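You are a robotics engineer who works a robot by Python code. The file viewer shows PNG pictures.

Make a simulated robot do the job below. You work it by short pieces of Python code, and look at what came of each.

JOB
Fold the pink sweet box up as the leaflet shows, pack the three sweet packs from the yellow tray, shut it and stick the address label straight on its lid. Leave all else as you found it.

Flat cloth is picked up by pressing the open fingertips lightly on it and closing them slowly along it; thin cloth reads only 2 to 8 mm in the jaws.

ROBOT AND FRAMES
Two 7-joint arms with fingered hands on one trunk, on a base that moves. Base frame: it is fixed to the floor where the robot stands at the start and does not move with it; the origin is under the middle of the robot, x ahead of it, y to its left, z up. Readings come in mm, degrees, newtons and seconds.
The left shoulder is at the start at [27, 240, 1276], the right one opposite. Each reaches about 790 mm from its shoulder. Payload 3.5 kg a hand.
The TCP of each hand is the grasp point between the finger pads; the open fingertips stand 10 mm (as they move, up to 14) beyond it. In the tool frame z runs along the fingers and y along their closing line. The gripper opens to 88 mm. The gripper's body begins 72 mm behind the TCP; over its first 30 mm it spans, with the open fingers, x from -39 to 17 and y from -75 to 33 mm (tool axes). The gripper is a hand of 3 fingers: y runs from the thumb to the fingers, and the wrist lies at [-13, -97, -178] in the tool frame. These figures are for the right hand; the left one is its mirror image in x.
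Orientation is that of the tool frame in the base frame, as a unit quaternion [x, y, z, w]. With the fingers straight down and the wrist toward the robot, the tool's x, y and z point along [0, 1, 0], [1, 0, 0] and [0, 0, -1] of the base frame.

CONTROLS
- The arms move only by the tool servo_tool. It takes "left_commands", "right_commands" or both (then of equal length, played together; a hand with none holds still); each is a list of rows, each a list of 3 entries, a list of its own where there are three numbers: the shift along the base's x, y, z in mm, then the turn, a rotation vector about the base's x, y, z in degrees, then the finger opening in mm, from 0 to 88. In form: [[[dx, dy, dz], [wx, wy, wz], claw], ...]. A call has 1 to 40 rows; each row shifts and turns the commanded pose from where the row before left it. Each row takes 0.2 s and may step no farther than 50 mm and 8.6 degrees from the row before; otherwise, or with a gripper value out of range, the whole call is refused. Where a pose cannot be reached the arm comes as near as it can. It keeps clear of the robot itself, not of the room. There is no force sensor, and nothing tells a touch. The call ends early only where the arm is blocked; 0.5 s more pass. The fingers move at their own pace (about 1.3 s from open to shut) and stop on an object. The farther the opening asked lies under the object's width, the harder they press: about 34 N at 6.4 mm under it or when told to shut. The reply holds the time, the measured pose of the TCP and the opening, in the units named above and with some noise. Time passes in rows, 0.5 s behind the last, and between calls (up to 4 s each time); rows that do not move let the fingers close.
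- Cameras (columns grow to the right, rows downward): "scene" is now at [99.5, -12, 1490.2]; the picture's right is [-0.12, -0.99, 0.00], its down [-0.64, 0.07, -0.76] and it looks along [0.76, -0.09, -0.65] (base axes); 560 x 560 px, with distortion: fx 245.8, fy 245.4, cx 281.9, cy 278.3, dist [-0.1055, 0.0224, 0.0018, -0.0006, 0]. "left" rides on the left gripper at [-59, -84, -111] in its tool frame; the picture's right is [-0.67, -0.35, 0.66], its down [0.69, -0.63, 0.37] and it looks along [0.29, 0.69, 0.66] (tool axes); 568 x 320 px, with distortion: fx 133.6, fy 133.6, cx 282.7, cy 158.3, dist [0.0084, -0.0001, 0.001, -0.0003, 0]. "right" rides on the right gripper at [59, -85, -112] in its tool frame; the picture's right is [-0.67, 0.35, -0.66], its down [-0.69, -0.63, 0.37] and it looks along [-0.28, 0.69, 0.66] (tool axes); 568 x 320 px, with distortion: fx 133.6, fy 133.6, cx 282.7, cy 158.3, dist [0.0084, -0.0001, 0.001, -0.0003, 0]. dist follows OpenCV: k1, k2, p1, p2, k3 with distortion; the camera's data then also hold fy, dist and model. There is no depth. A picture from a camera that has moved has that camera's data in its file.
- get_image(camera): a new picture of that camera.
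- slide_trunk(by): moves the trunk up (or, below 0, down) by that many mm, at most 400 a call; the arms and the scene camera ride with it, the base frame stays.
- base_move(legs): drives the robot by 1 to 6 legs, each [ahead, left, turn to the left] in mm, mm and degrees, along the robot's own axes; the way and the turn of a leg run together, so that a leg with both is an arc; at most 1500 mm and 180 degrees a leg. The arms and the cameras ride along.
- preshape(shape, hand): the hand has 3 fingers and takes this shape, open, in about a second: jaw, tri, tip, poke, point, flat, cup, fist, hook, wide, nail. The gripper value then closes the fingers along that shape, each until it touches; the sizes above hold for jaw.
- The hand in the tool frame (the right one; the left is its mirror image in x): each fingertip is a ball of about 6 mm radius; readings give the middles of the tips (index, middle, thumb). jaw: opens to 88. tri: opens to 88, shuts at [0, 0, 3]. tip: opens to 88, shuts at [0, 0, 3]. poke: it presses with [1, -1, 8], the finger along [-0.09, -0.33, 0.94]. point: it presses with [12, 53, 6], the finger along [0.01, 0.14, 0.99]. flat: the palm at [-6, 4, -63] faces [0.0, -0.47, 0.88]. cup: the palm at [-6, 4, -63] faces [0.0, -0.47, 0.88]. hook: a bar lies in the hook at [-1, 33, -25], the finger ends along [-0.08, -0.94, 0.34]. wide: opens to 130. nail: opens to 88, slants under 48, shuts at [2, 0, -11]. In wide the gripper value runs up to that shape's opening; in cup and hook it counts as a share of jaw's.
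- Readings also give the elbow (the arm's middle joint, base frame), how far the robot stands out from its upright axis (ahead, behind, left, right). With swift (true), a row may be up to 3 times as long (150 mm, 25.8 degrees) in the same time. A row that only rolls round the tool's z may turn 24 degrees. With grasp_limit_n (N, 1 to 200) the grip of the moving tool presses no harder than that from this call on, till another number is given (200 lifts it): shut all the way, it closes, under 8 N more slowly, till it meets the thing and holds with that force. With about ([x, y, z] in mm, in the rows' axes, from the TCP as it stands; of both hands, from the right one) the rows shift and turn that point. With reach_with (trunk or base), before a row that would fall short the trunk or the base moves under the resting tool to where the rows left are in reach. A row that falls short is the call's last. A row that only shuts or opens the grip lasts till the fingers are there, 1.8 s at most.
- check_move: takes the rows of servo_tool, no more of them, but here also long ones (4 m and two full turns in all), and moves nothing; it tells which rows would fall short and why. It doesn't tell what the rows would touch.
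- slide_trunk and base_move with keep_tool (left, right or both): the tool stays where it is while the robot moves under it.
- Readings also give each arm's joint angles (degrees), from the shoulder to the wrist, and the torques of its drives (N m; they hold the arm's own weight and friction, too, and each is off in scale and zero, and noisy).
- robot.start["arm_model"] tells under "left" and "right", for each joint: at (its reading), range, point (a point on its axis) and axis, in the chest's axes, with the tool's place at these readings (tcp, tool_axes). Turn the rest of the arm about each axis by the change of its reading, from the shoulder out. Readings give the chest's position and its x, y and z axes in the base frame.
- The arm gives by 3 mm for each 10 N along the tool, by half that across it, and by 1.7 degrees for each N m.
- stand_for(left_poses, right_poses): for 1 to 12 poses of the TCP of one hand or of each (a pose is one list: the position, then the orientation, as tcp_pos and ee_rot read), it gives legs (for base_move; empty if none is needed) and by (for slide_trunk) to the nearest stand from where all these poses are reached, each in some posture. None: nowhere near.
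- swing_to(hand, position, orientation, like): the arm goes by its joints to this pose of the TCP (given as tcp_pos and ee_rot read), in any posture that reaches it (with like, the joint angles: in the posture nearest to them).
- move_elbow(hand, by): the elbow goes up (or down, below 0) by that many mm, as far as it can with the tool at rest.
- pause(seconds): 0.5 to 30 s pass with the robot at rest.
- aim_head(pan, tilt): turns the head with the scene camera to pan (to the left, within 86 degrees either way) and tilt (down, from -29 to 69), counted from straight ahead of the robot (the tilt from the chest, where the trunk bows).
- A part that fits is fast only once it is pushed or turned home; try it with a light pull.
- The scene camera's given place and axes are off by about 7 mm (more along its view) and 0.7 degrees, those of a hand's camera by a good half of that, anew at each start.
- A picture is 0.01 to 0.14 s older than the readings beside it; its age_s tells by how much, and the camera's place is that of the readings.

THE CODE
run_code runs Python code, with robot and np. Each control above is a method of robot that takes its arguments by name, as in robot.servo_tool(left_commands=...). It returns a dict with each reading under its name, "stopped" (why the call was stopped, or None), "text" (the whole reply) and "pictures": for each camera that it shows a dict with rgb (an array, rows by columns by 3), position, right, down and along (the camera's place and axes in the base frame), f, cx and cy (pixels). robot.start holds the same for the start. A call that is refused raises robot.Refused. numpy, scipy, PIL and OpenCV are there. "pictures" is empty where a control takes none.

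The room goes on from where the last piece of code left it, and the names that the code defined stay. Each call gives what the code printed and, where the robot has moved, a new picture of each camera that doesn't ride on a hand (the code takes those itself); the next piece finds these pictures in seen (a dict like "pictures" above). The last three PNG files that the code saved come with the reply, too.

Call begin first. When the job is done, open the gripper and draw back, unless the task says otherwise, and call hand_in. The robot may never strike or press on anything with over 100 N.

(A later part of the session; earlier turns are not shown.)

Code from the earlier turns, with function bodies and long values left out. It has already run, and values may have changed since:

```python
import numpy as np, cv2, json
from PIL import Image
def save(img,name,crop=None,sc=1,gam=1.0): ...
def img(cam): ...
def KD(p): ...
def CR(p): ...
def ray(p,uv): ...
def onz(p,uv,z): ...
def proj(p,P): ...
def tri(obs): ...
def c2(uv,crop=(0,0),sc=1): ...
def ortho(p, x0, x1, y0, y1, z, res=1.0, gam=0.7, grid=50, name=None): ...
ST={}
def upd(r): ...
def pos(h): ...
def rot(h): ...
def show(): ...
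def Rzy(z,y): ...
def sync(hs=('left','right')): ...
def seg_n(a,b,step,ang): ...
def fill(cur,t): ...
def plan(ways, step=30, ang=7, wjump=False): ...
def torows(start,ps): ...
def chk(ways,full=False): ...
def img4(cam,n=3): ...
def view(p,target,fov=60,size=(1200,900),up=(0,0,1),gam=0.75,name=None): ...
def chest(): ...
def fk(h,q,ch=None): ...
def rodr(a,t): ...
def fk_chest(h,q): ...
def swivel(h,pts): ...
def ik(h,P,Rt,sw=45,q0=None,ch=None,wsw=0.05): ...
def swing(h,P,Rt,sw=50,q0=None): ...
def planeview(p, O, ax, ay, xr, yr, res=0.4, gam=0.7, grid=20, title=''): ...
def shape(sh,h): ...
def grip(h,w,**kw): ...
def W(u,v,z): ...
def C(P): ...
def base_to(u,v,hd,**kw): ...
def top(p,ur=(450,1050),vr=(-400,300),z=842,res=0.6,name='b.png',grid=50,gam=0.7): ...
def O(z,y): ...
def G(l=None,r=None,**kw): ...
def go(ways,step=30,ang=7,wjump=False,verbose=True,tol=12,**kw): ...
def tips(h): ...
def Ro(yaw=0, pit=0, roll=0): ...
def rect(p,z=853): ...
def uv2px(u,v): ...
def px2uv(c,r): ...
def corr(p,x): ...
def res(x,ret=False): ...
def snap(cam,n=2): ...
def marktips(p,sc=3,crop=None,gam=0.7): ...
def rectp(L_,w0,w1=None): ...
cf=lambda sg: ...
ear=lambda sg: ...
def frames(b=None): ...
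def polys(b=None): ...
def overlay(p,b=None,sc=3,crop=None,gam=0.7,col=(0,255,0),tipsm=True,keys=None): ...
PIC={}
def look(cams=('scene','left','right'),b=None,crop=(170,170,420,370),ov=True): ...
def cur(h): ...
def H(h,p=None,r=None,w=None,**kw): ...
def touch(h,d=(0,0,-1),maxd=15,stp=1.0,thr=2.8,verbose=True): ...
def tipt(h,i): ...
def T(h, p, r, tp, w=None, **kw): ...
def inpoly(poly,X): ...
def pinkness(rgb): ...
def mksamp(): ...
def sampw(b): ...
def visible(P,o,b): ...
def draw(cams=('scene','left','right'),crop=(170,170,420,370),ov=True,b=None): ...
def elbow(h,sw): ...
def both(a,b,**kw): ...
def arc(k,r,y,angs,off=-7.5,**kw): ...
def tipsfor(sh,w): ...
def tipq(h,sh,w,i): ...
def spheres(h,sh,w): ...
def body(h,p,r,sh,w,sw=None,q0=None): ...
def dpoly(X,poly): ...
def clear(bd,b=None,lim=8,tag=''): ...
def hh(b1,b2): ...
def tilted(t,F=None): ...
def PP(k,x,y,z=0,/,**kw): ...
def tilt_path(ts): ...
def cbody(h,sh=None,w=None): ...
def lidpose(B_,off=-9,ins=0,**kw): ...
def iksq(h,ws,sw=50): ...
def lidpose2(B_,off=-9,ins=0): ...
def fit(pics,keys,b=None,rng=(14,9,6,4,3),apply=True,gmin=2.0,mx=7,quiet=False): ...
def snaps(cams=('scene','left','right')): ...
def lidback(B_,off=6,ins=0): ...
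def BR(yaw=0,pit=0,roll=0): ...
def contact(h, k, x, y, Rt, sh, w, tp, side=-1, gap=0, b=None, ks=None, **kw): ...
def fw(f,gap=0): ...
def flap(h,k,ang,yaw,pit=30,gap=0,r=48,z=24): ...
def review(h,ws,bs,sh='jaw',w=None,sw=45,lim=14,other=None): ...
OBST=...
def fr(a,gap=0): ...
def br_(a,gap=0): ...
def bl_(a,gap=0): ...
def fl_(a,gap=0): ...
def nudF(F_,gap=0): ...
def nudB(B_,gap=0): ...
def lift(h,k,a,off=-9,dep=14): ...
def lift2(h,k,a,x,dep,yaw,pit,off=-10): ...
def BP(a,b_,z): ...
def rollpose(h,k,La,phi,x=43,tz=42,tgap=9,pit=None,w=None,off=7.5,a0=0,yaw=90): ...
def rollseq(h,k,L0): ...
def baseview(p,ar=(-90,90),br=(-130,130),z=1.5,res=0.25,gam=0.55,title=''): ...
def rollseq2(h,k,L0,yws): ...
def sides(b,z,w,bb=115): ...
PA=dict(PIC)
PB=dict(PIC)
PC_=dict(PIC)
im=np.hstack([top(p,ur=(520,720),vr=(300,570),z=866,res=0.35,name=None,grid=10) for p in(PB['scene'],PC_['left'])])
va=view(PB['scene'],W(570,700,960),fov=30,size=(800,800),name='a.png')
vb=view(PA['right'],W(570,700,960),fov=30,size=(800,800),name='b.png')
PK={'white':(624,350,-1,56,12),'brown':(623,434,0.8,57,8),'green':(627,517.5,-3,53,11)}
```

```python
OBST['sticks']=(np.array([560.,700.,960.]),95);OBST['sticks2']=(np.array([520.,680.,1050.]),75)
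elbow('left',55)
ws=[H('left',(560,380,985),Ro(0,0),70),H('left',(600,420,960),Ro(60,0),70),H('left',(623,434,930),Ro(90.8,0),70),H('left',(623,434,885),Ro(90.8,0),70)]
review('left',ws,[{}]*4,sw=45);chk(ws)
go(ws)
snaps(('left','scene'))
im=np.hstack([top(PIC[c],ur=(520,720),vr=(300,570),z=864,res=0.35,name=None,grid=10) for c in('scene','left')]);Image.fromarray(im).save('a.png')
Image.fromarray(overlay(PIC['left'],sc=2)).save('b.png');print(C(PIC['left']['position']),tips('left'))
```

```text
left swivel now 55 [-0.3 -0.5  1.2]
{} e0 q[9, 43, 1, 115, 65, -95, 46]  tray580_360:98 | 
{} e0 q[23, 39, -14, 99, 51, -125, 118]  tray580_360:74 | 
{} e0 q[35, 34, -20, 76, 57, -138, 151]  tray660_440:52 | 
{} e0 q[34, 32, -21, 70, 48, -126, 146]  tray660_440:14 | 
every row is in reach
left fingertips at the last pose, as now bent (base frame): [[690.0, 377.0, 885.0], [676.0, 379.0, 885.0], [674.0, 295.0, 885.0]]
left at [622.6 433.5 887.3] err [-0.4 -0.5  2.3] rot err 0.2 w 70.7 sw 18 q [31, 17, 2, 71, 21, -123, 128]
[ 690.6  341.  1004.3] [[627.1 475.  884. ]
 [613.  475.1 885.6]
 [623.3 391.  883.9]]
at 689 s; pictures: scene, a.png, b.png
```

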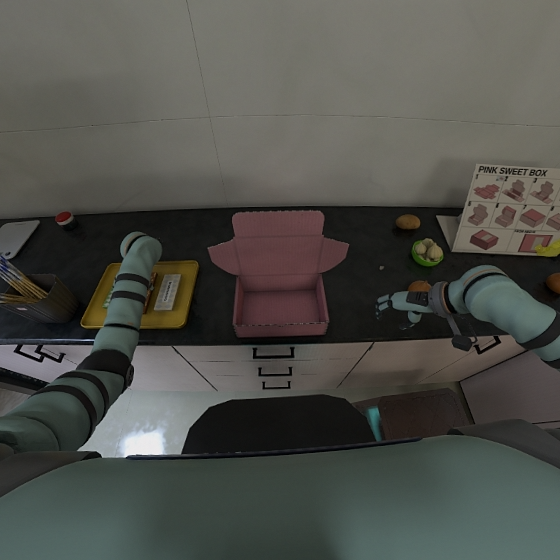

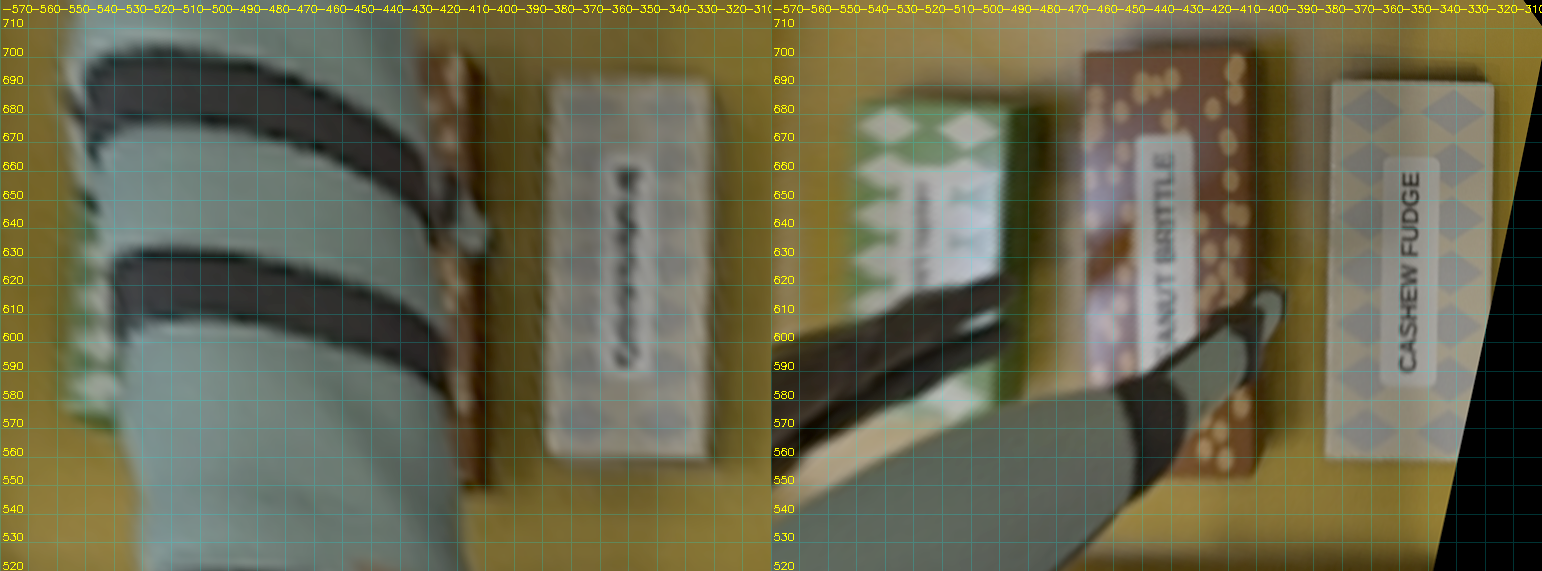

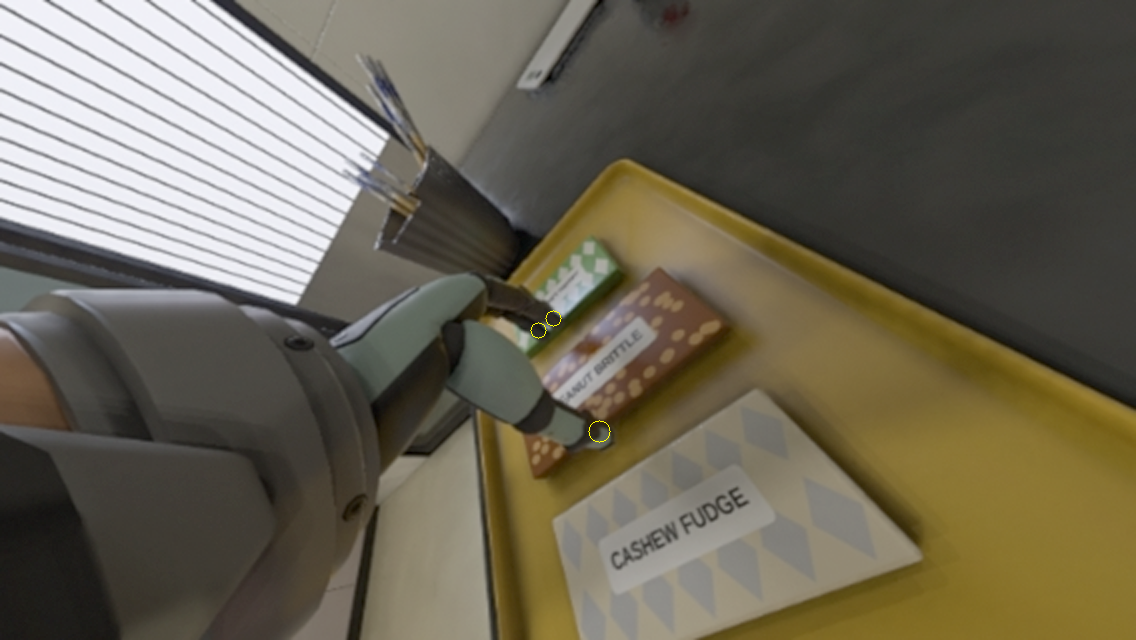

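```python
go(H('left',(626,433,868),Ro(90.5,0),70),step=8)
touch('left',maxd=14,stp=1.2,thr=4.6)
go(H('left',cur('left')+[0,0,1.0]))
grip('left',0,grasp_limit_n=12);upd(robot.pause(seconds=0.6))
print(ST['left_width'],tips('left').round(1).tolist())
pg=cur('left');print(pg)
go(H('left',pg+[0,0,25]),step=6)
print(ST['left_width'],tips('left').round(1).tolist())
snaps(('left','right'))
Image.fromarray(overlay(PIC['left'],sc=2)).save('b.png')
view(PIC['right'],W(620,430,880),fov=25,size=(1000,600),name='a.png');
```

```text
left at [624.5 432.7 871.1] err [-1.5 -0.3  3.1] rot err 0.4 w 70.7 sw 19 q [31, 17, 0, 67, 20, -118, 127]
left touch [(3.2, 866.5, 11.8), (3.2, 865.3, 12.2), (2.3, 863.2, 12.0), (2.4, 862.1, 12.0), (3.4, 861.9, 11.5), (2.5, 859.8, 11.9), (3.3, 859.4, 11.0), (4.6, 859.5, 9.3)] 
 tips [[629.5, 473.1, 859.8], [615.4, 473.3, 861.5], [625.0, 389.2, 859.5]] cmd [626.  433.  858.4]
left at [624.5 431.4 863.3] err [-1.5 -1.6  3.9] rot err 0.6 w 70.9 sw 20 q [31, 17, -1, 66, 19, -117, 128]
58.3 [[629.4, 466.4, 861.4], [614.9, 466.3, 860.7], [625.1, 394.5, 860.1]]
[626.  433.  859.4]
left at [624.8 431.1 886.8] err [-1.2 -1.9  2.4] rot err 0.3 w 53.4 sw 17 q [31, 16, 2, 70, 20, -122, 127]
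53.4 [[629.6, 462.1, 883.8], [615.8, 462.1, 882.5], [624.7, 397.5, 883.2]]
at 696 s; pictures: scene, b.png, a.png
```

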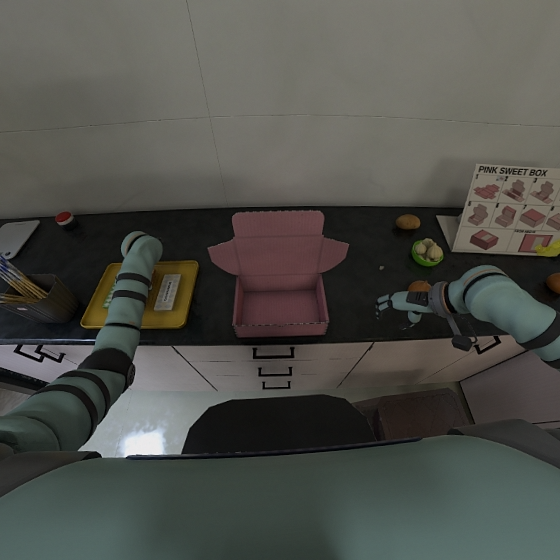

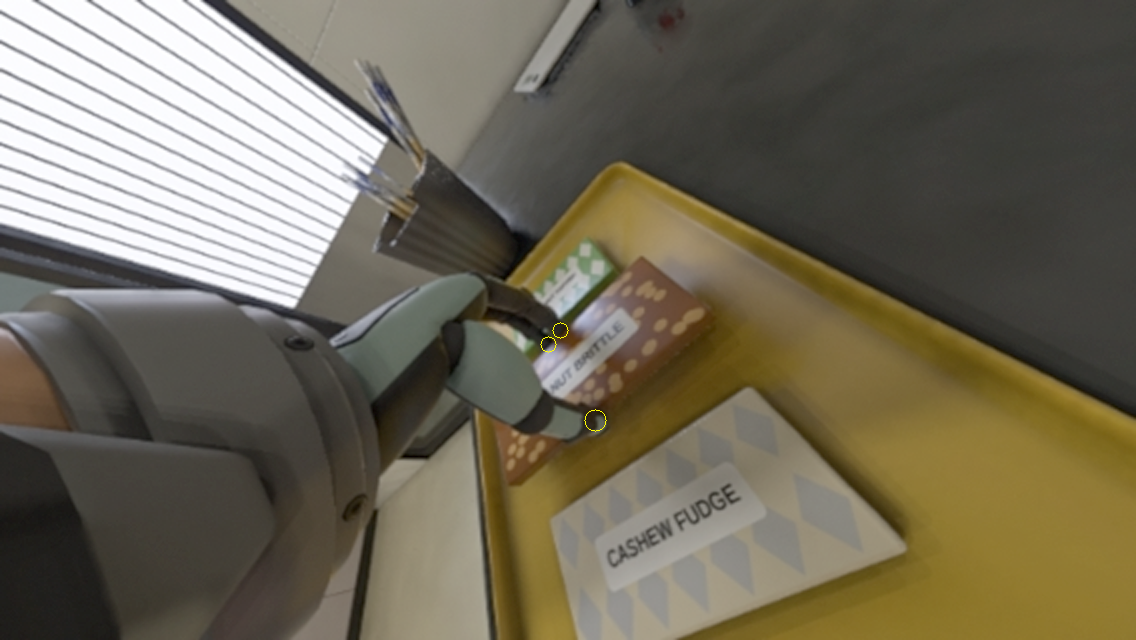

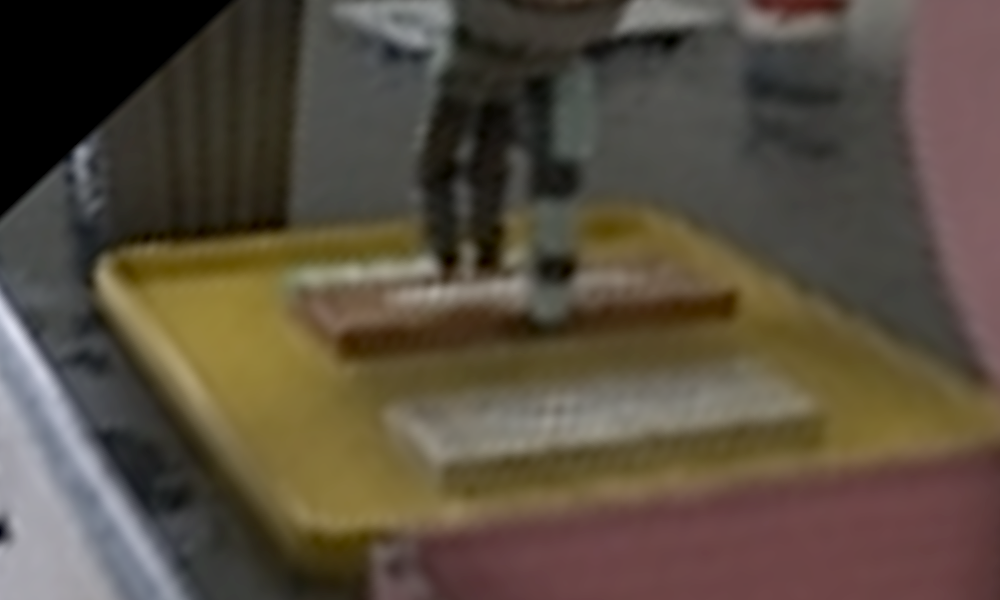

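```python
go(H('left',(620,425,950),Ro(90.5,0)),step=15)
elbow('left',45)
ws=[H('left',(560,340,970),Ro(30,0)),H('left',(535,230,972),Ro(0,0)),H('left',BP(0,0,115),BR(0,0))]
review('left',ws,[{}]*3,sw=45,w=53,other=cbody('right'))
go(ws,step=22,ang=5)
print(ST['left_width'])
snaps();draw(crop=(130,150,410,370))
```

```text
left at [619.4 423.9 952.2] err [-0.6 -1.1  2.2] rot err 0.3 w 53.4 sw 9 q [33, 13, 9, 81, 22, -137, 126]
left swivel now 43 [-0.4 -0.7  2.6]
{} e0 q[15, 39, -15, 118, 52, -116, 95] cam-idx 425 tray580_360:81 | 
{} e0 q[17, 38, -25, 126, 53, -107, 77] cam-idx 350 tray580_285:91 | 
{} e0 q[44, 14, -55, 105, 51, -122, 110] cam-idx 129 tray500_285:180 | 
left at [546.3   2.9 970.7] err [ 0.2 -2.   2.2] rot err 0.1 w 52.8 sw 42 q [42, 12, -53, 106, 49, -124, 108]
52.8
at 706 s; pictures: scene, a.png, b.png, c.png
```

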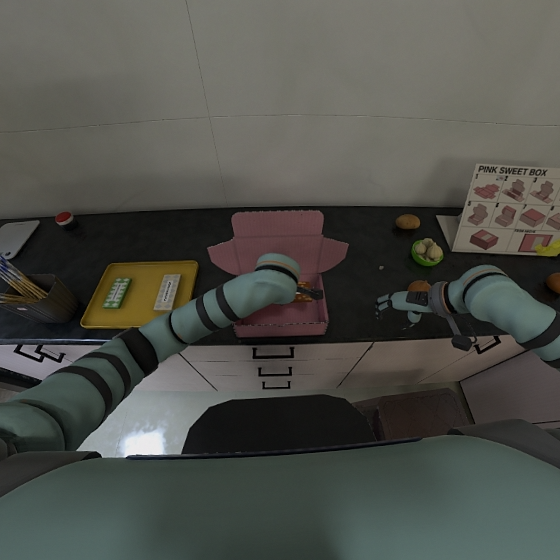

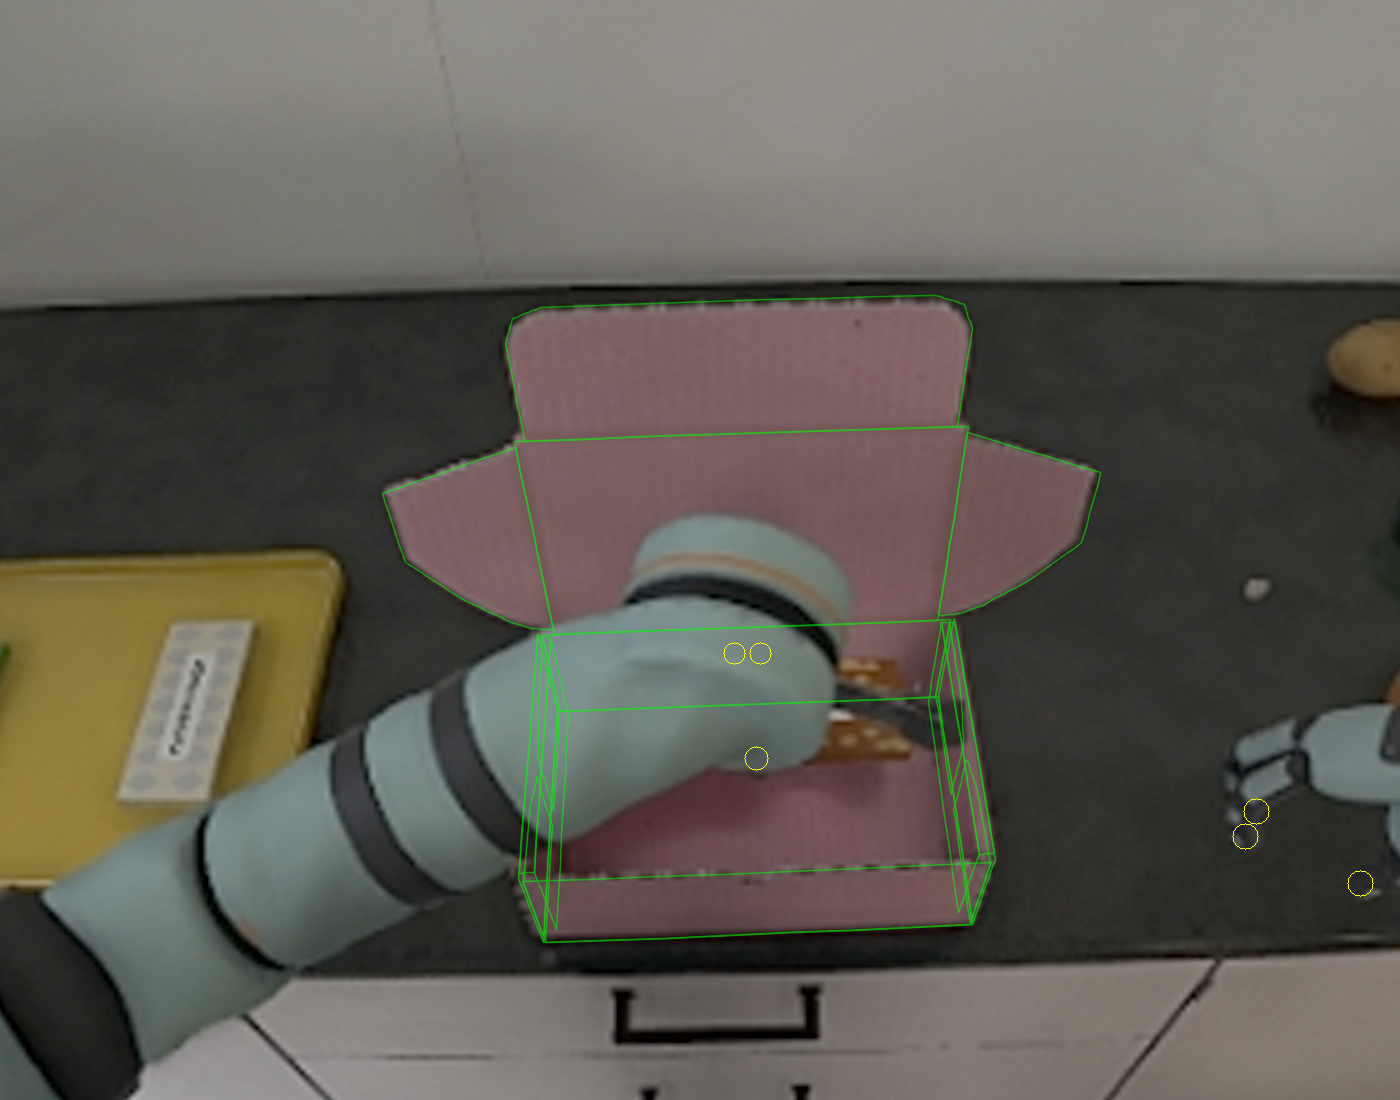

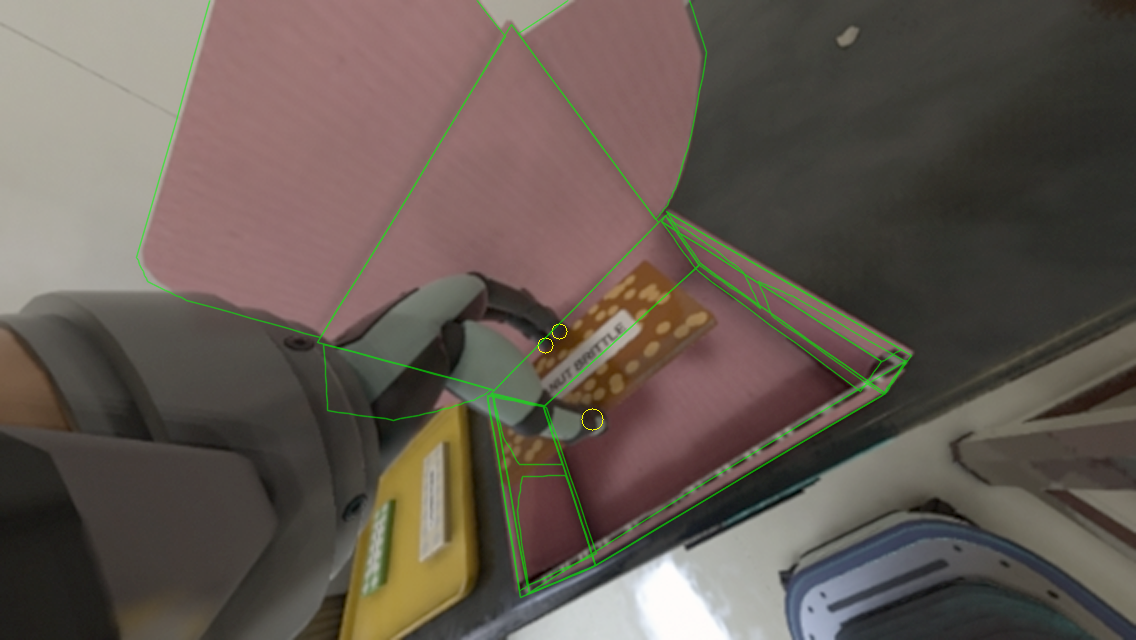

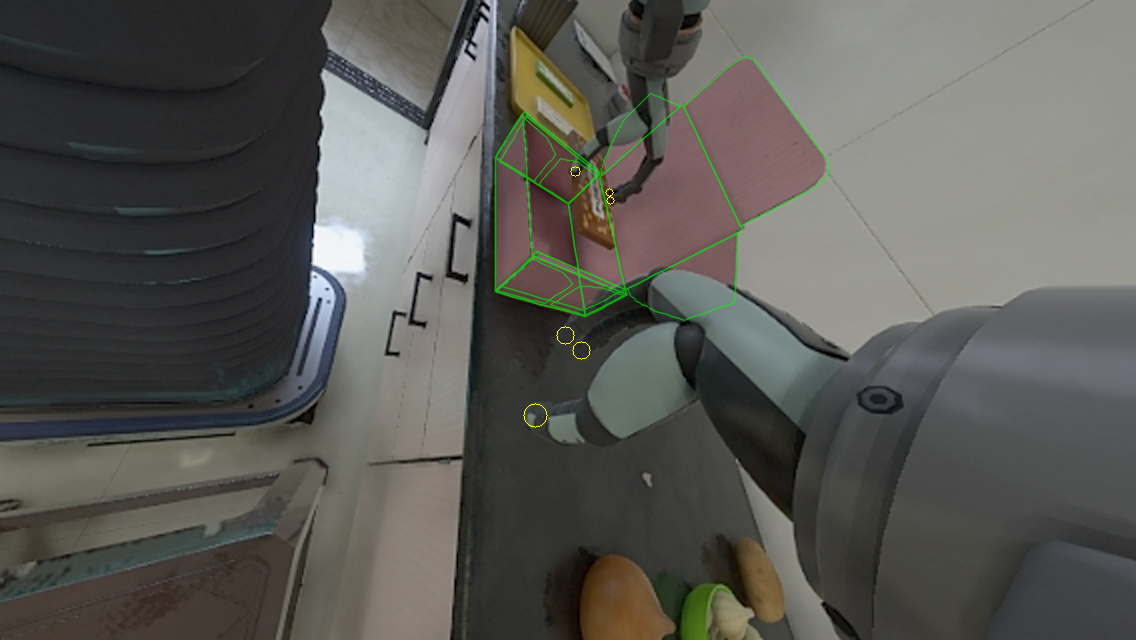

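```python
p=BP(5,1.5,0)
review('left',[H('left',(p[0],p[1],860),BR(0,0),66)],[{}],sw=42,lim=25)
go(H('left',(p[0],p[1],868),BR(0,0)),step=15)
touch('left',maxd=12,stp=1.2,thr=4.4)
go(H('left',cur('left')+[0,0,1.0],None,66),wjump=True,grasp_limit_n=200)
upd(robot.pause(seconds=0.5))
go(H('left',(p[0],p[1],968)),step=15)
snaps();draw(crop=(130,150,410,370))
```

```text
{} e0 q[35, 12, -60, 90, 30, -97, 99]  tray500_285:168 | midtip-base:-2 idxtip-base:-2 thumbtip-base:-2 midtip-table:1 idxtip-table:1 thumbtip-table:2 mid-B:12 thumb-base:16
left at [551.1   4.  870.6] err [-0.1 -2.4  2.6] rot err 0.1 w 52.8 sw 49 q [40, 14, -64, 92, 35, -100, 105]
left touch [(0.2, 863.3, 10.3), (2.1, 864.0, 10.0), (3.1, 863.8, 9.8), (4.1, 863.6, 9.4), (4.9, 863.2, 8.0)] 
 tips [[582.7, 1.0, 863.2], [582.3, 14.8, 863.9], [518.9, 5.6, 864.1]] cmd [551.1   6.4 862. ]
left at [551.    5.1 865.6] err [-0.1 -1.3  2.6] rot err 0.1 w 65.2 sw 49 q [40, 14, -64, 92, 34, -98, 104]
left at [551.4   6.1 970.9] err [ 0.2 -0.4  2.9] rot err 0.1 w 65.2 sw 42 q [42, 12, -53, 105, 49, -122, 107]
at 714 s; pictures: scene, a.png, b.png, c.png
```

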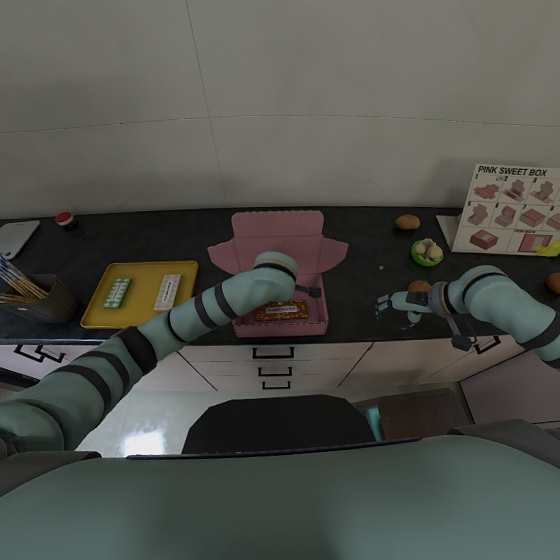

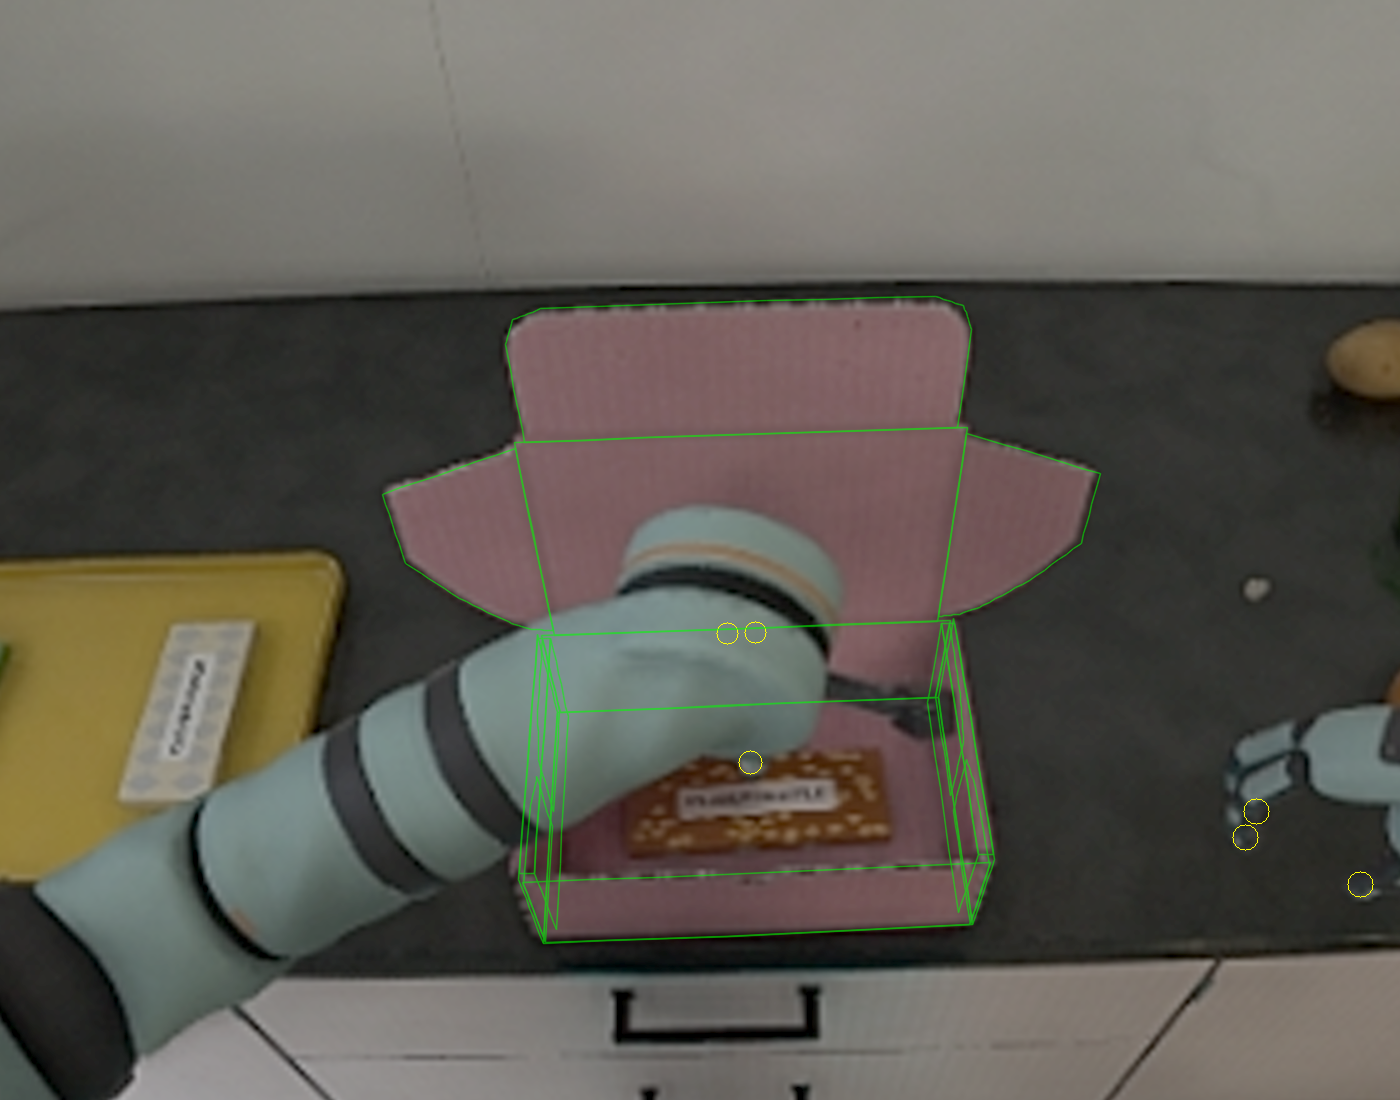

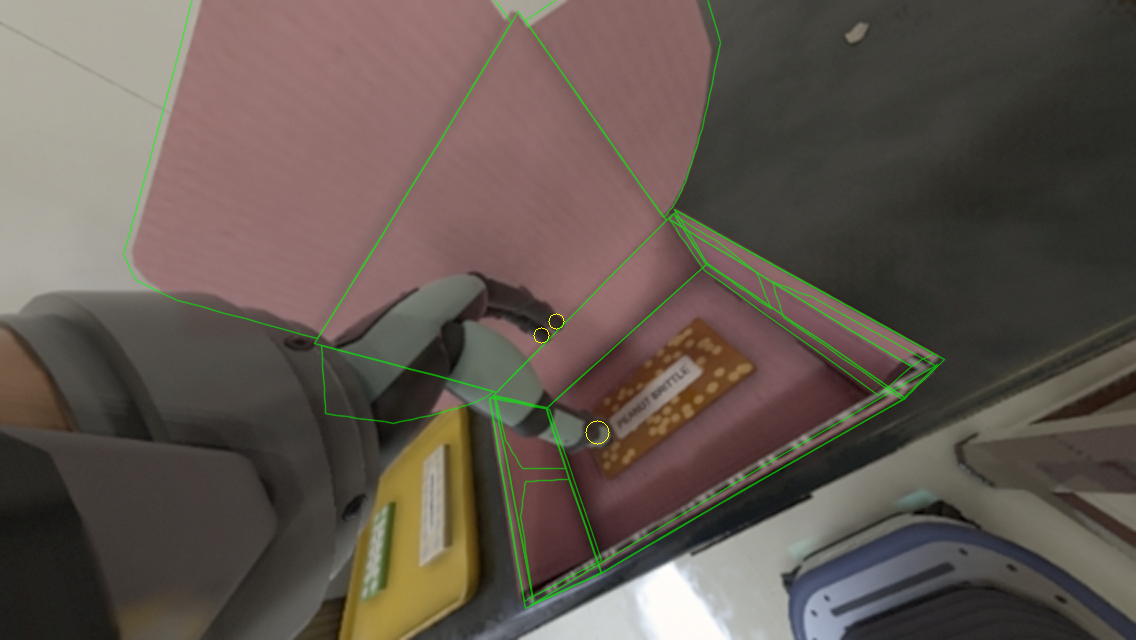

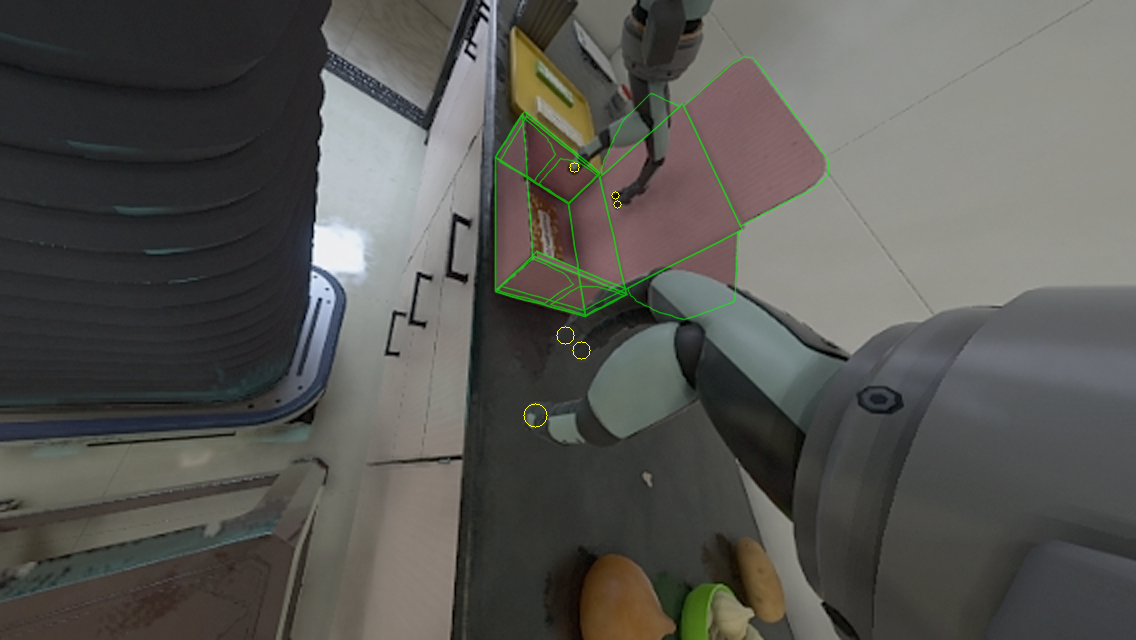

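```python
ws=[H('left',(535,230,972),Ro(-20,0),72),H('left',(590,340,950),Ro(-75,0)),H('left',(625.5,349.5,905),Ro(-91,0)),H('left',(625.5,349.5,869),Ro(-91,0))]
review('left',ws,[{}]*4,sw=45,w=72);chk(ws)
go(ws[:3],step=25);go(ws[3],step=10)
touch('left',maxd=14,stp=1.2,thr=4.4)
go(H('left',cur('left')+[0,0,1.5]))
grip('left',0,grasp_limit_n=12);upd(robot.pause(seconds=1.0))
print(ST['left_width'],tips('left').round(1).tolist())
pg=cur('left');print(pg)
go(H('left',pg+[0,0,25]),step=6)
print(ST['left_width'],tips('left').round(1).tolist())
snaps(('left','right'))
Image.fromarray(overlay(PIC['left'],sc=2)).save('b.png')
view(PIC['right'],W(620,400,880),fov=25,size=(1000,600),name='a.png');
```

```text
{} e0 q[14, 39, -19, 123, 62, -95, 48]  tray500_285:90 | 
{} e0 q[27, 42, -7, 79, 111, -106, -33]  tray580_285:63 | 
{} e0 q[42, 37, -14, 48, 114, -111, -60]  tray660_285:24 | 
{} e0 q[43, 34, -16, 39, 111, -106, -69]  tray660_285:-7 | midtip-table:10 idxtip-table:10 thumbtip-table:11
every row is in reach
left fingertips at the last pose, as now bent (base frame): [[659.0, 214.0, 867.0], [673.0, 212.0, 868.0], [677.0, 292.0, 869.0]]
left at [626.3 349.7 905.2] err [0.8 0.2 0.2] rot err 0.6 w 70.1 sw 72 q [47, 47, -42, 50, 132, -96, -66]
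left at [626.4 348.9 869.3] err [ 0.9 -0.6  0.3] rot err 0.3 w 70.1 sw 70 q [47, 42, -41, 41, 130, -94, -73]
left touch [(-0.3, 863.9, 13.8), (0.5, 863.5, 13.9), (0.0, 861.8, 13.9), (1.6, 862.2, 13.9), (0.0, 859.4, 13.6), (1.2, 859.7, 13.1), (2.6, 860.0, 11.6), (3.4, 859.3, 11.1), (4.6, 859.4, 9.5)] 
 tips [[619.2, 305.7, 859.7], [632.7, 304.4, 859.4], [626.1, 388.7, 861.0]] cmd [625.5 349.5 858.2]
left at [624.9 346.8 863. ] err [-0.6 -2.7  3.3] rot err 0.6 w 70.4 sw 70 q [47, 41, -41, 38, 130, -94, -75]
55.6 [[618.9, 315.5, 860.3], [633.0, 313.7, 860.2], [625.3, 382.7, 859.7]]
[625.5 349.5 859.7]
left at [625.3 347.3 885.6] err [-0.2 -2.2  0.9] rot err 0.2 w 51.0 sw 71 q [46, 44, -41, 46, 130, -95, -69]
51.0 [[619.0, 317.8, 882.0], [634.0, 316.1, 882.6], [626.4, 380.0, 882.3]]
at 728 s; pictures: scene, b.png, a.png
```

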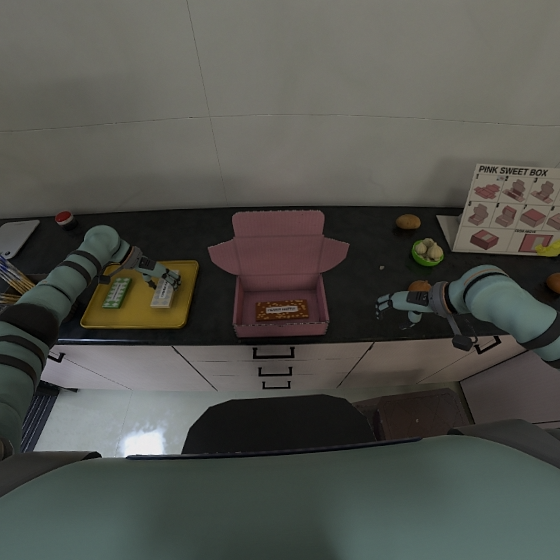

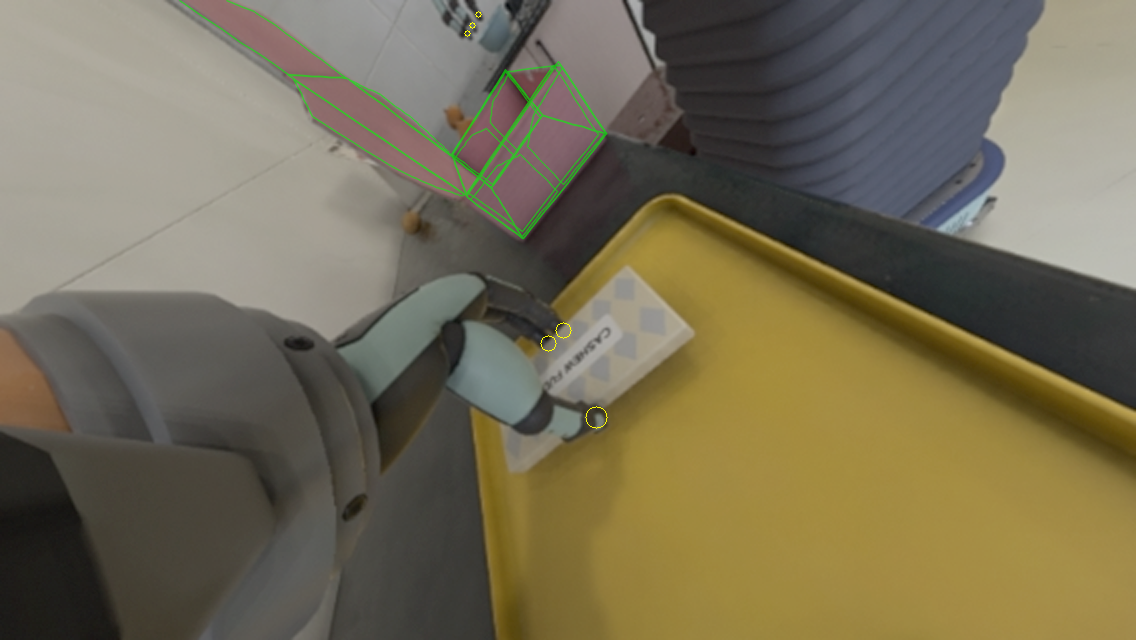

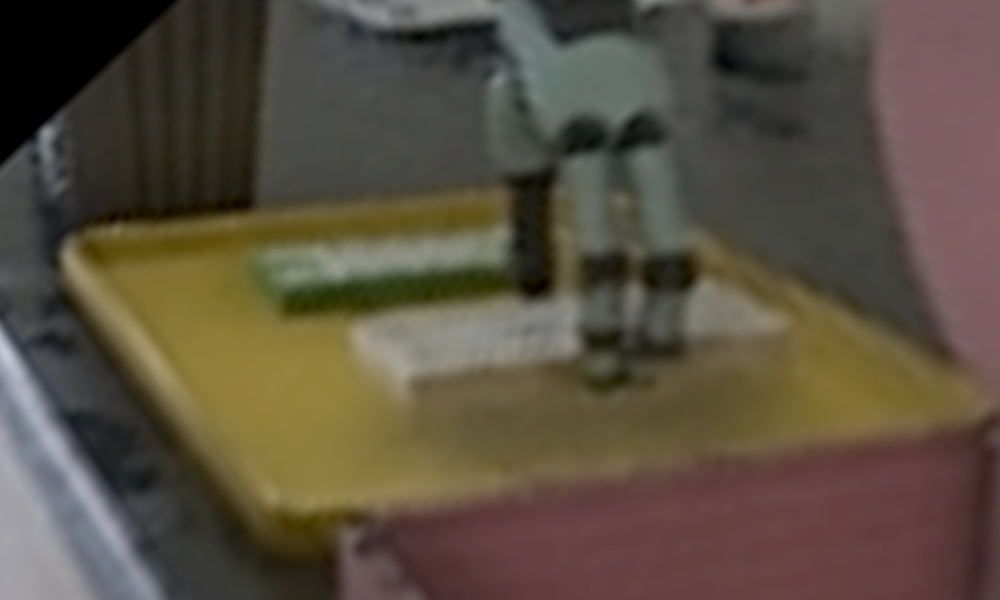

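```python
go(H('left',(615,345,950),Ro(-88,0)),step=15)
ws=[H('left',(550,310,970),Ro(-40,0)),H('left',(535,230,972),Ro(-5,0)),H('left',(p[0],p[1],970),BR(0,0))]
go(ws,step=22,ang=5)
print(ST['left_width'])
go(H('left',(p[0],p[1],880),BR(0,0)),step=15)
touch('left',maxd=16,stp=1.2,thr=4.4)
go(H('left',cur('left')+[0,0,1.0],None,66),wjump=True,grasp_limit_n=200)
upd(robot.pause(seconds=0.5))
go(H('left',(p[0],p[1],968)),step=15)
snaps();draw(crop=(130,150,410,370),ov=False)
```

```text
left at [615.1 344.  950.8] err [ 0.1 -1.   0.8] rot err 0.3 w 51.0 sw 75 q [45, 55, -42, 65, 133, -93, -56]
left at [549.8   3.9 970.8] err [-1.4 -2.5  0.8] rot err 0.2 w 49.9 sw 48 q [46, 15, -57, 105, 53, -121, 112]
49.9
left at [551.4   4.5 880.7] err [ 0.3 -1.9  0.7] rot err 0.1 w 49.9 sw 53 q [43, 16, -66, 94, 39, -101, 108]
left touch [(1.2, 875.8, 10.8), (0.7, 874.2, 10.6), (1.0, 873.3, 10.7), (0.0, 871.1, 10.1), (1.1, 871.0, 9.6), (1.9, 870.7, 8.9), (2.5, 870.1, 8.2), (3.3, 869.7, 7.1), (5.2, 871.8, 6.5)] 
 tips [[580.3, 0.9, 871.8], [581.7, 15.5, 872.1], [518.1, 4.9, 872.1]] cmd [551.1   6.4 869.2]
left at [551.2   4.8 871.4] err [ 0.1 -1.6  1.2] rot err 0.1 w 53.9 sw 53 q [43, 16, -67, 93, 38, -99, 108]
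left at [551.6   4.8 970. ] err [ 0.4 -1.7  2. ] rot err 0.1 w 64.5 sw 48 q [46, 15, -56, 105, 52, -121, 111]
at 745 s; pictures: scene, a.png, b.png, c.png
```

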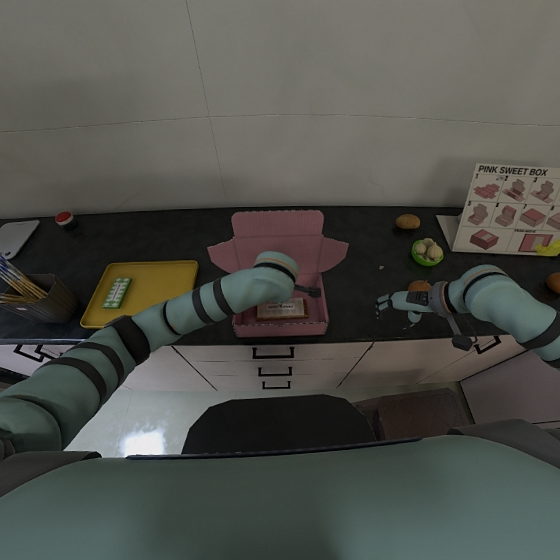

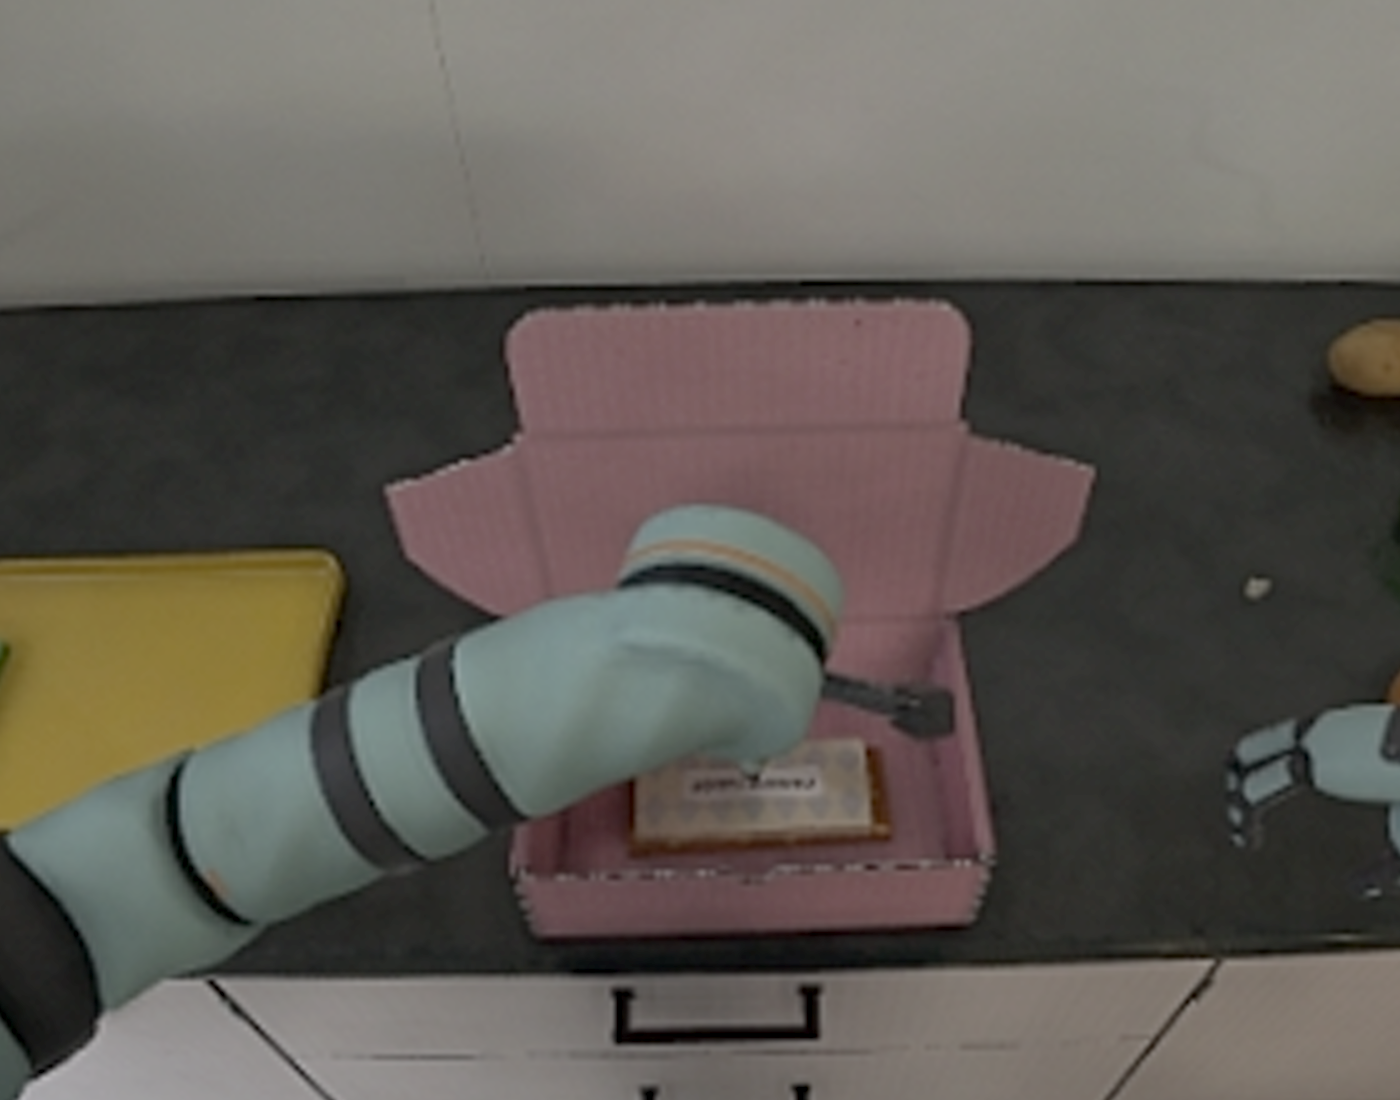

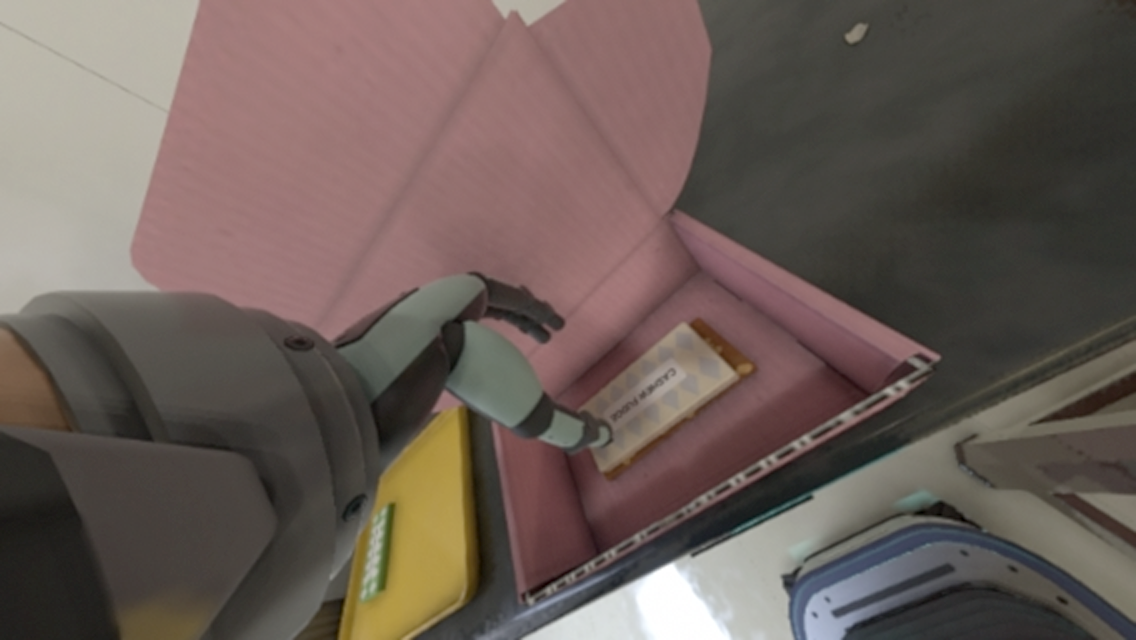

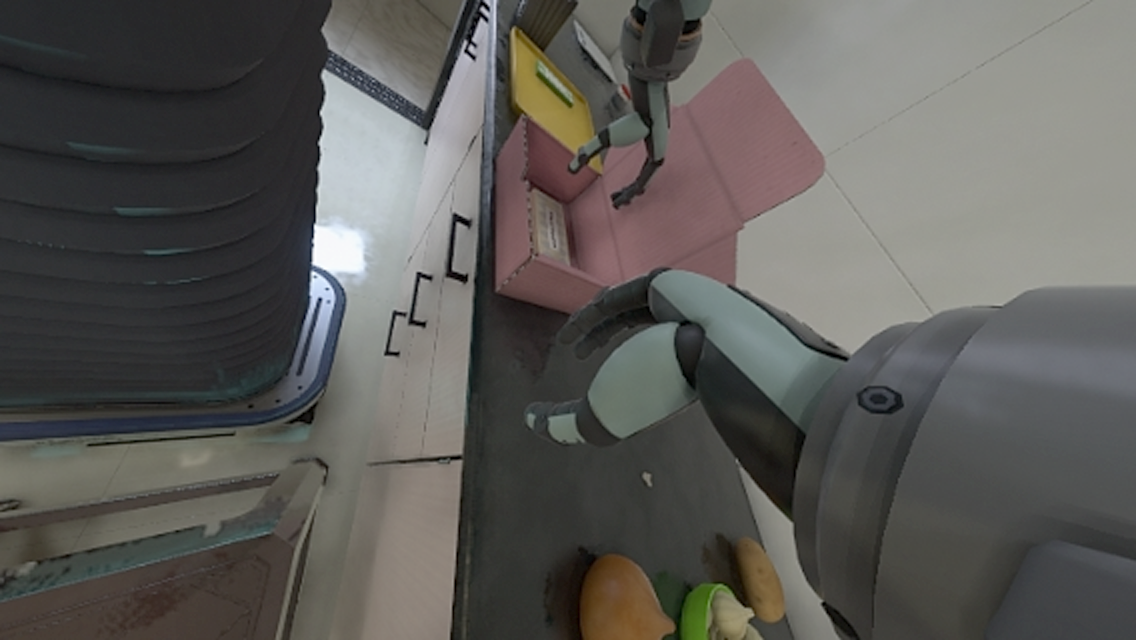

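```python
ws=[H('left',(535,230,975),Ro(0,0),68),H('left',(560,380,980),Ro(20,0)),H('left',(605,470,950),Ro(70,0)),H('left',(628,517,910),Ro(87,0)),H('left',(628,517,869),Ro(87,0))]
review('left',ws,[{}]*5,sw=35,w=68);chk(ws)
go(ws[:4],step=25)
snaps(('left',))
top(PIC['left'],ur=(550,710),vr=(460,600),z=865,res=0.2,name='a.png',grid=10);print(tips('left'))
Image.fromarray(overlay(PIC['left'],sc=2)).save('b.png')
```

```text
{} e0 q[13, 30, -19, 126, 51, -111, 70]  tray580_285:93 | 
{} e0 q[10, 33, 1, 117, 52, -109, 67]  tray500_360:94 | 
{} e0 q[24, 33, -3, 90, 41, -123, 112]  tray580_440:63 | 
{} e0 q[32, 32, -4, 66, 33, -114, 120]  tray660_520:32 | 
{} e0 q[32, 30, -5, 59, 27, -104, 118]  tray660_520:-0 | midtip-table:10 idxtip-table:10 thumbtip-table:11
every row is in reach
left fingertips at the last pose, as now bent (base frame): [[710.0, 454.0, 866.0], [695.0, 458.0, 867.0], [689.0, 378.0, 868.0]]
left at [629.  517.4 910.4] err [1.  0.4 0.4] rot err 0.4 w 65.2 sw 66 q [38, 48, -33, 67, 58, -111, 136]
[[635.7 556.4 906.4]
 [620.9 558.2 908.1]
 [626.3 477.  908.6]]
at 750 s; pictures: scene, a.png, b.png
```

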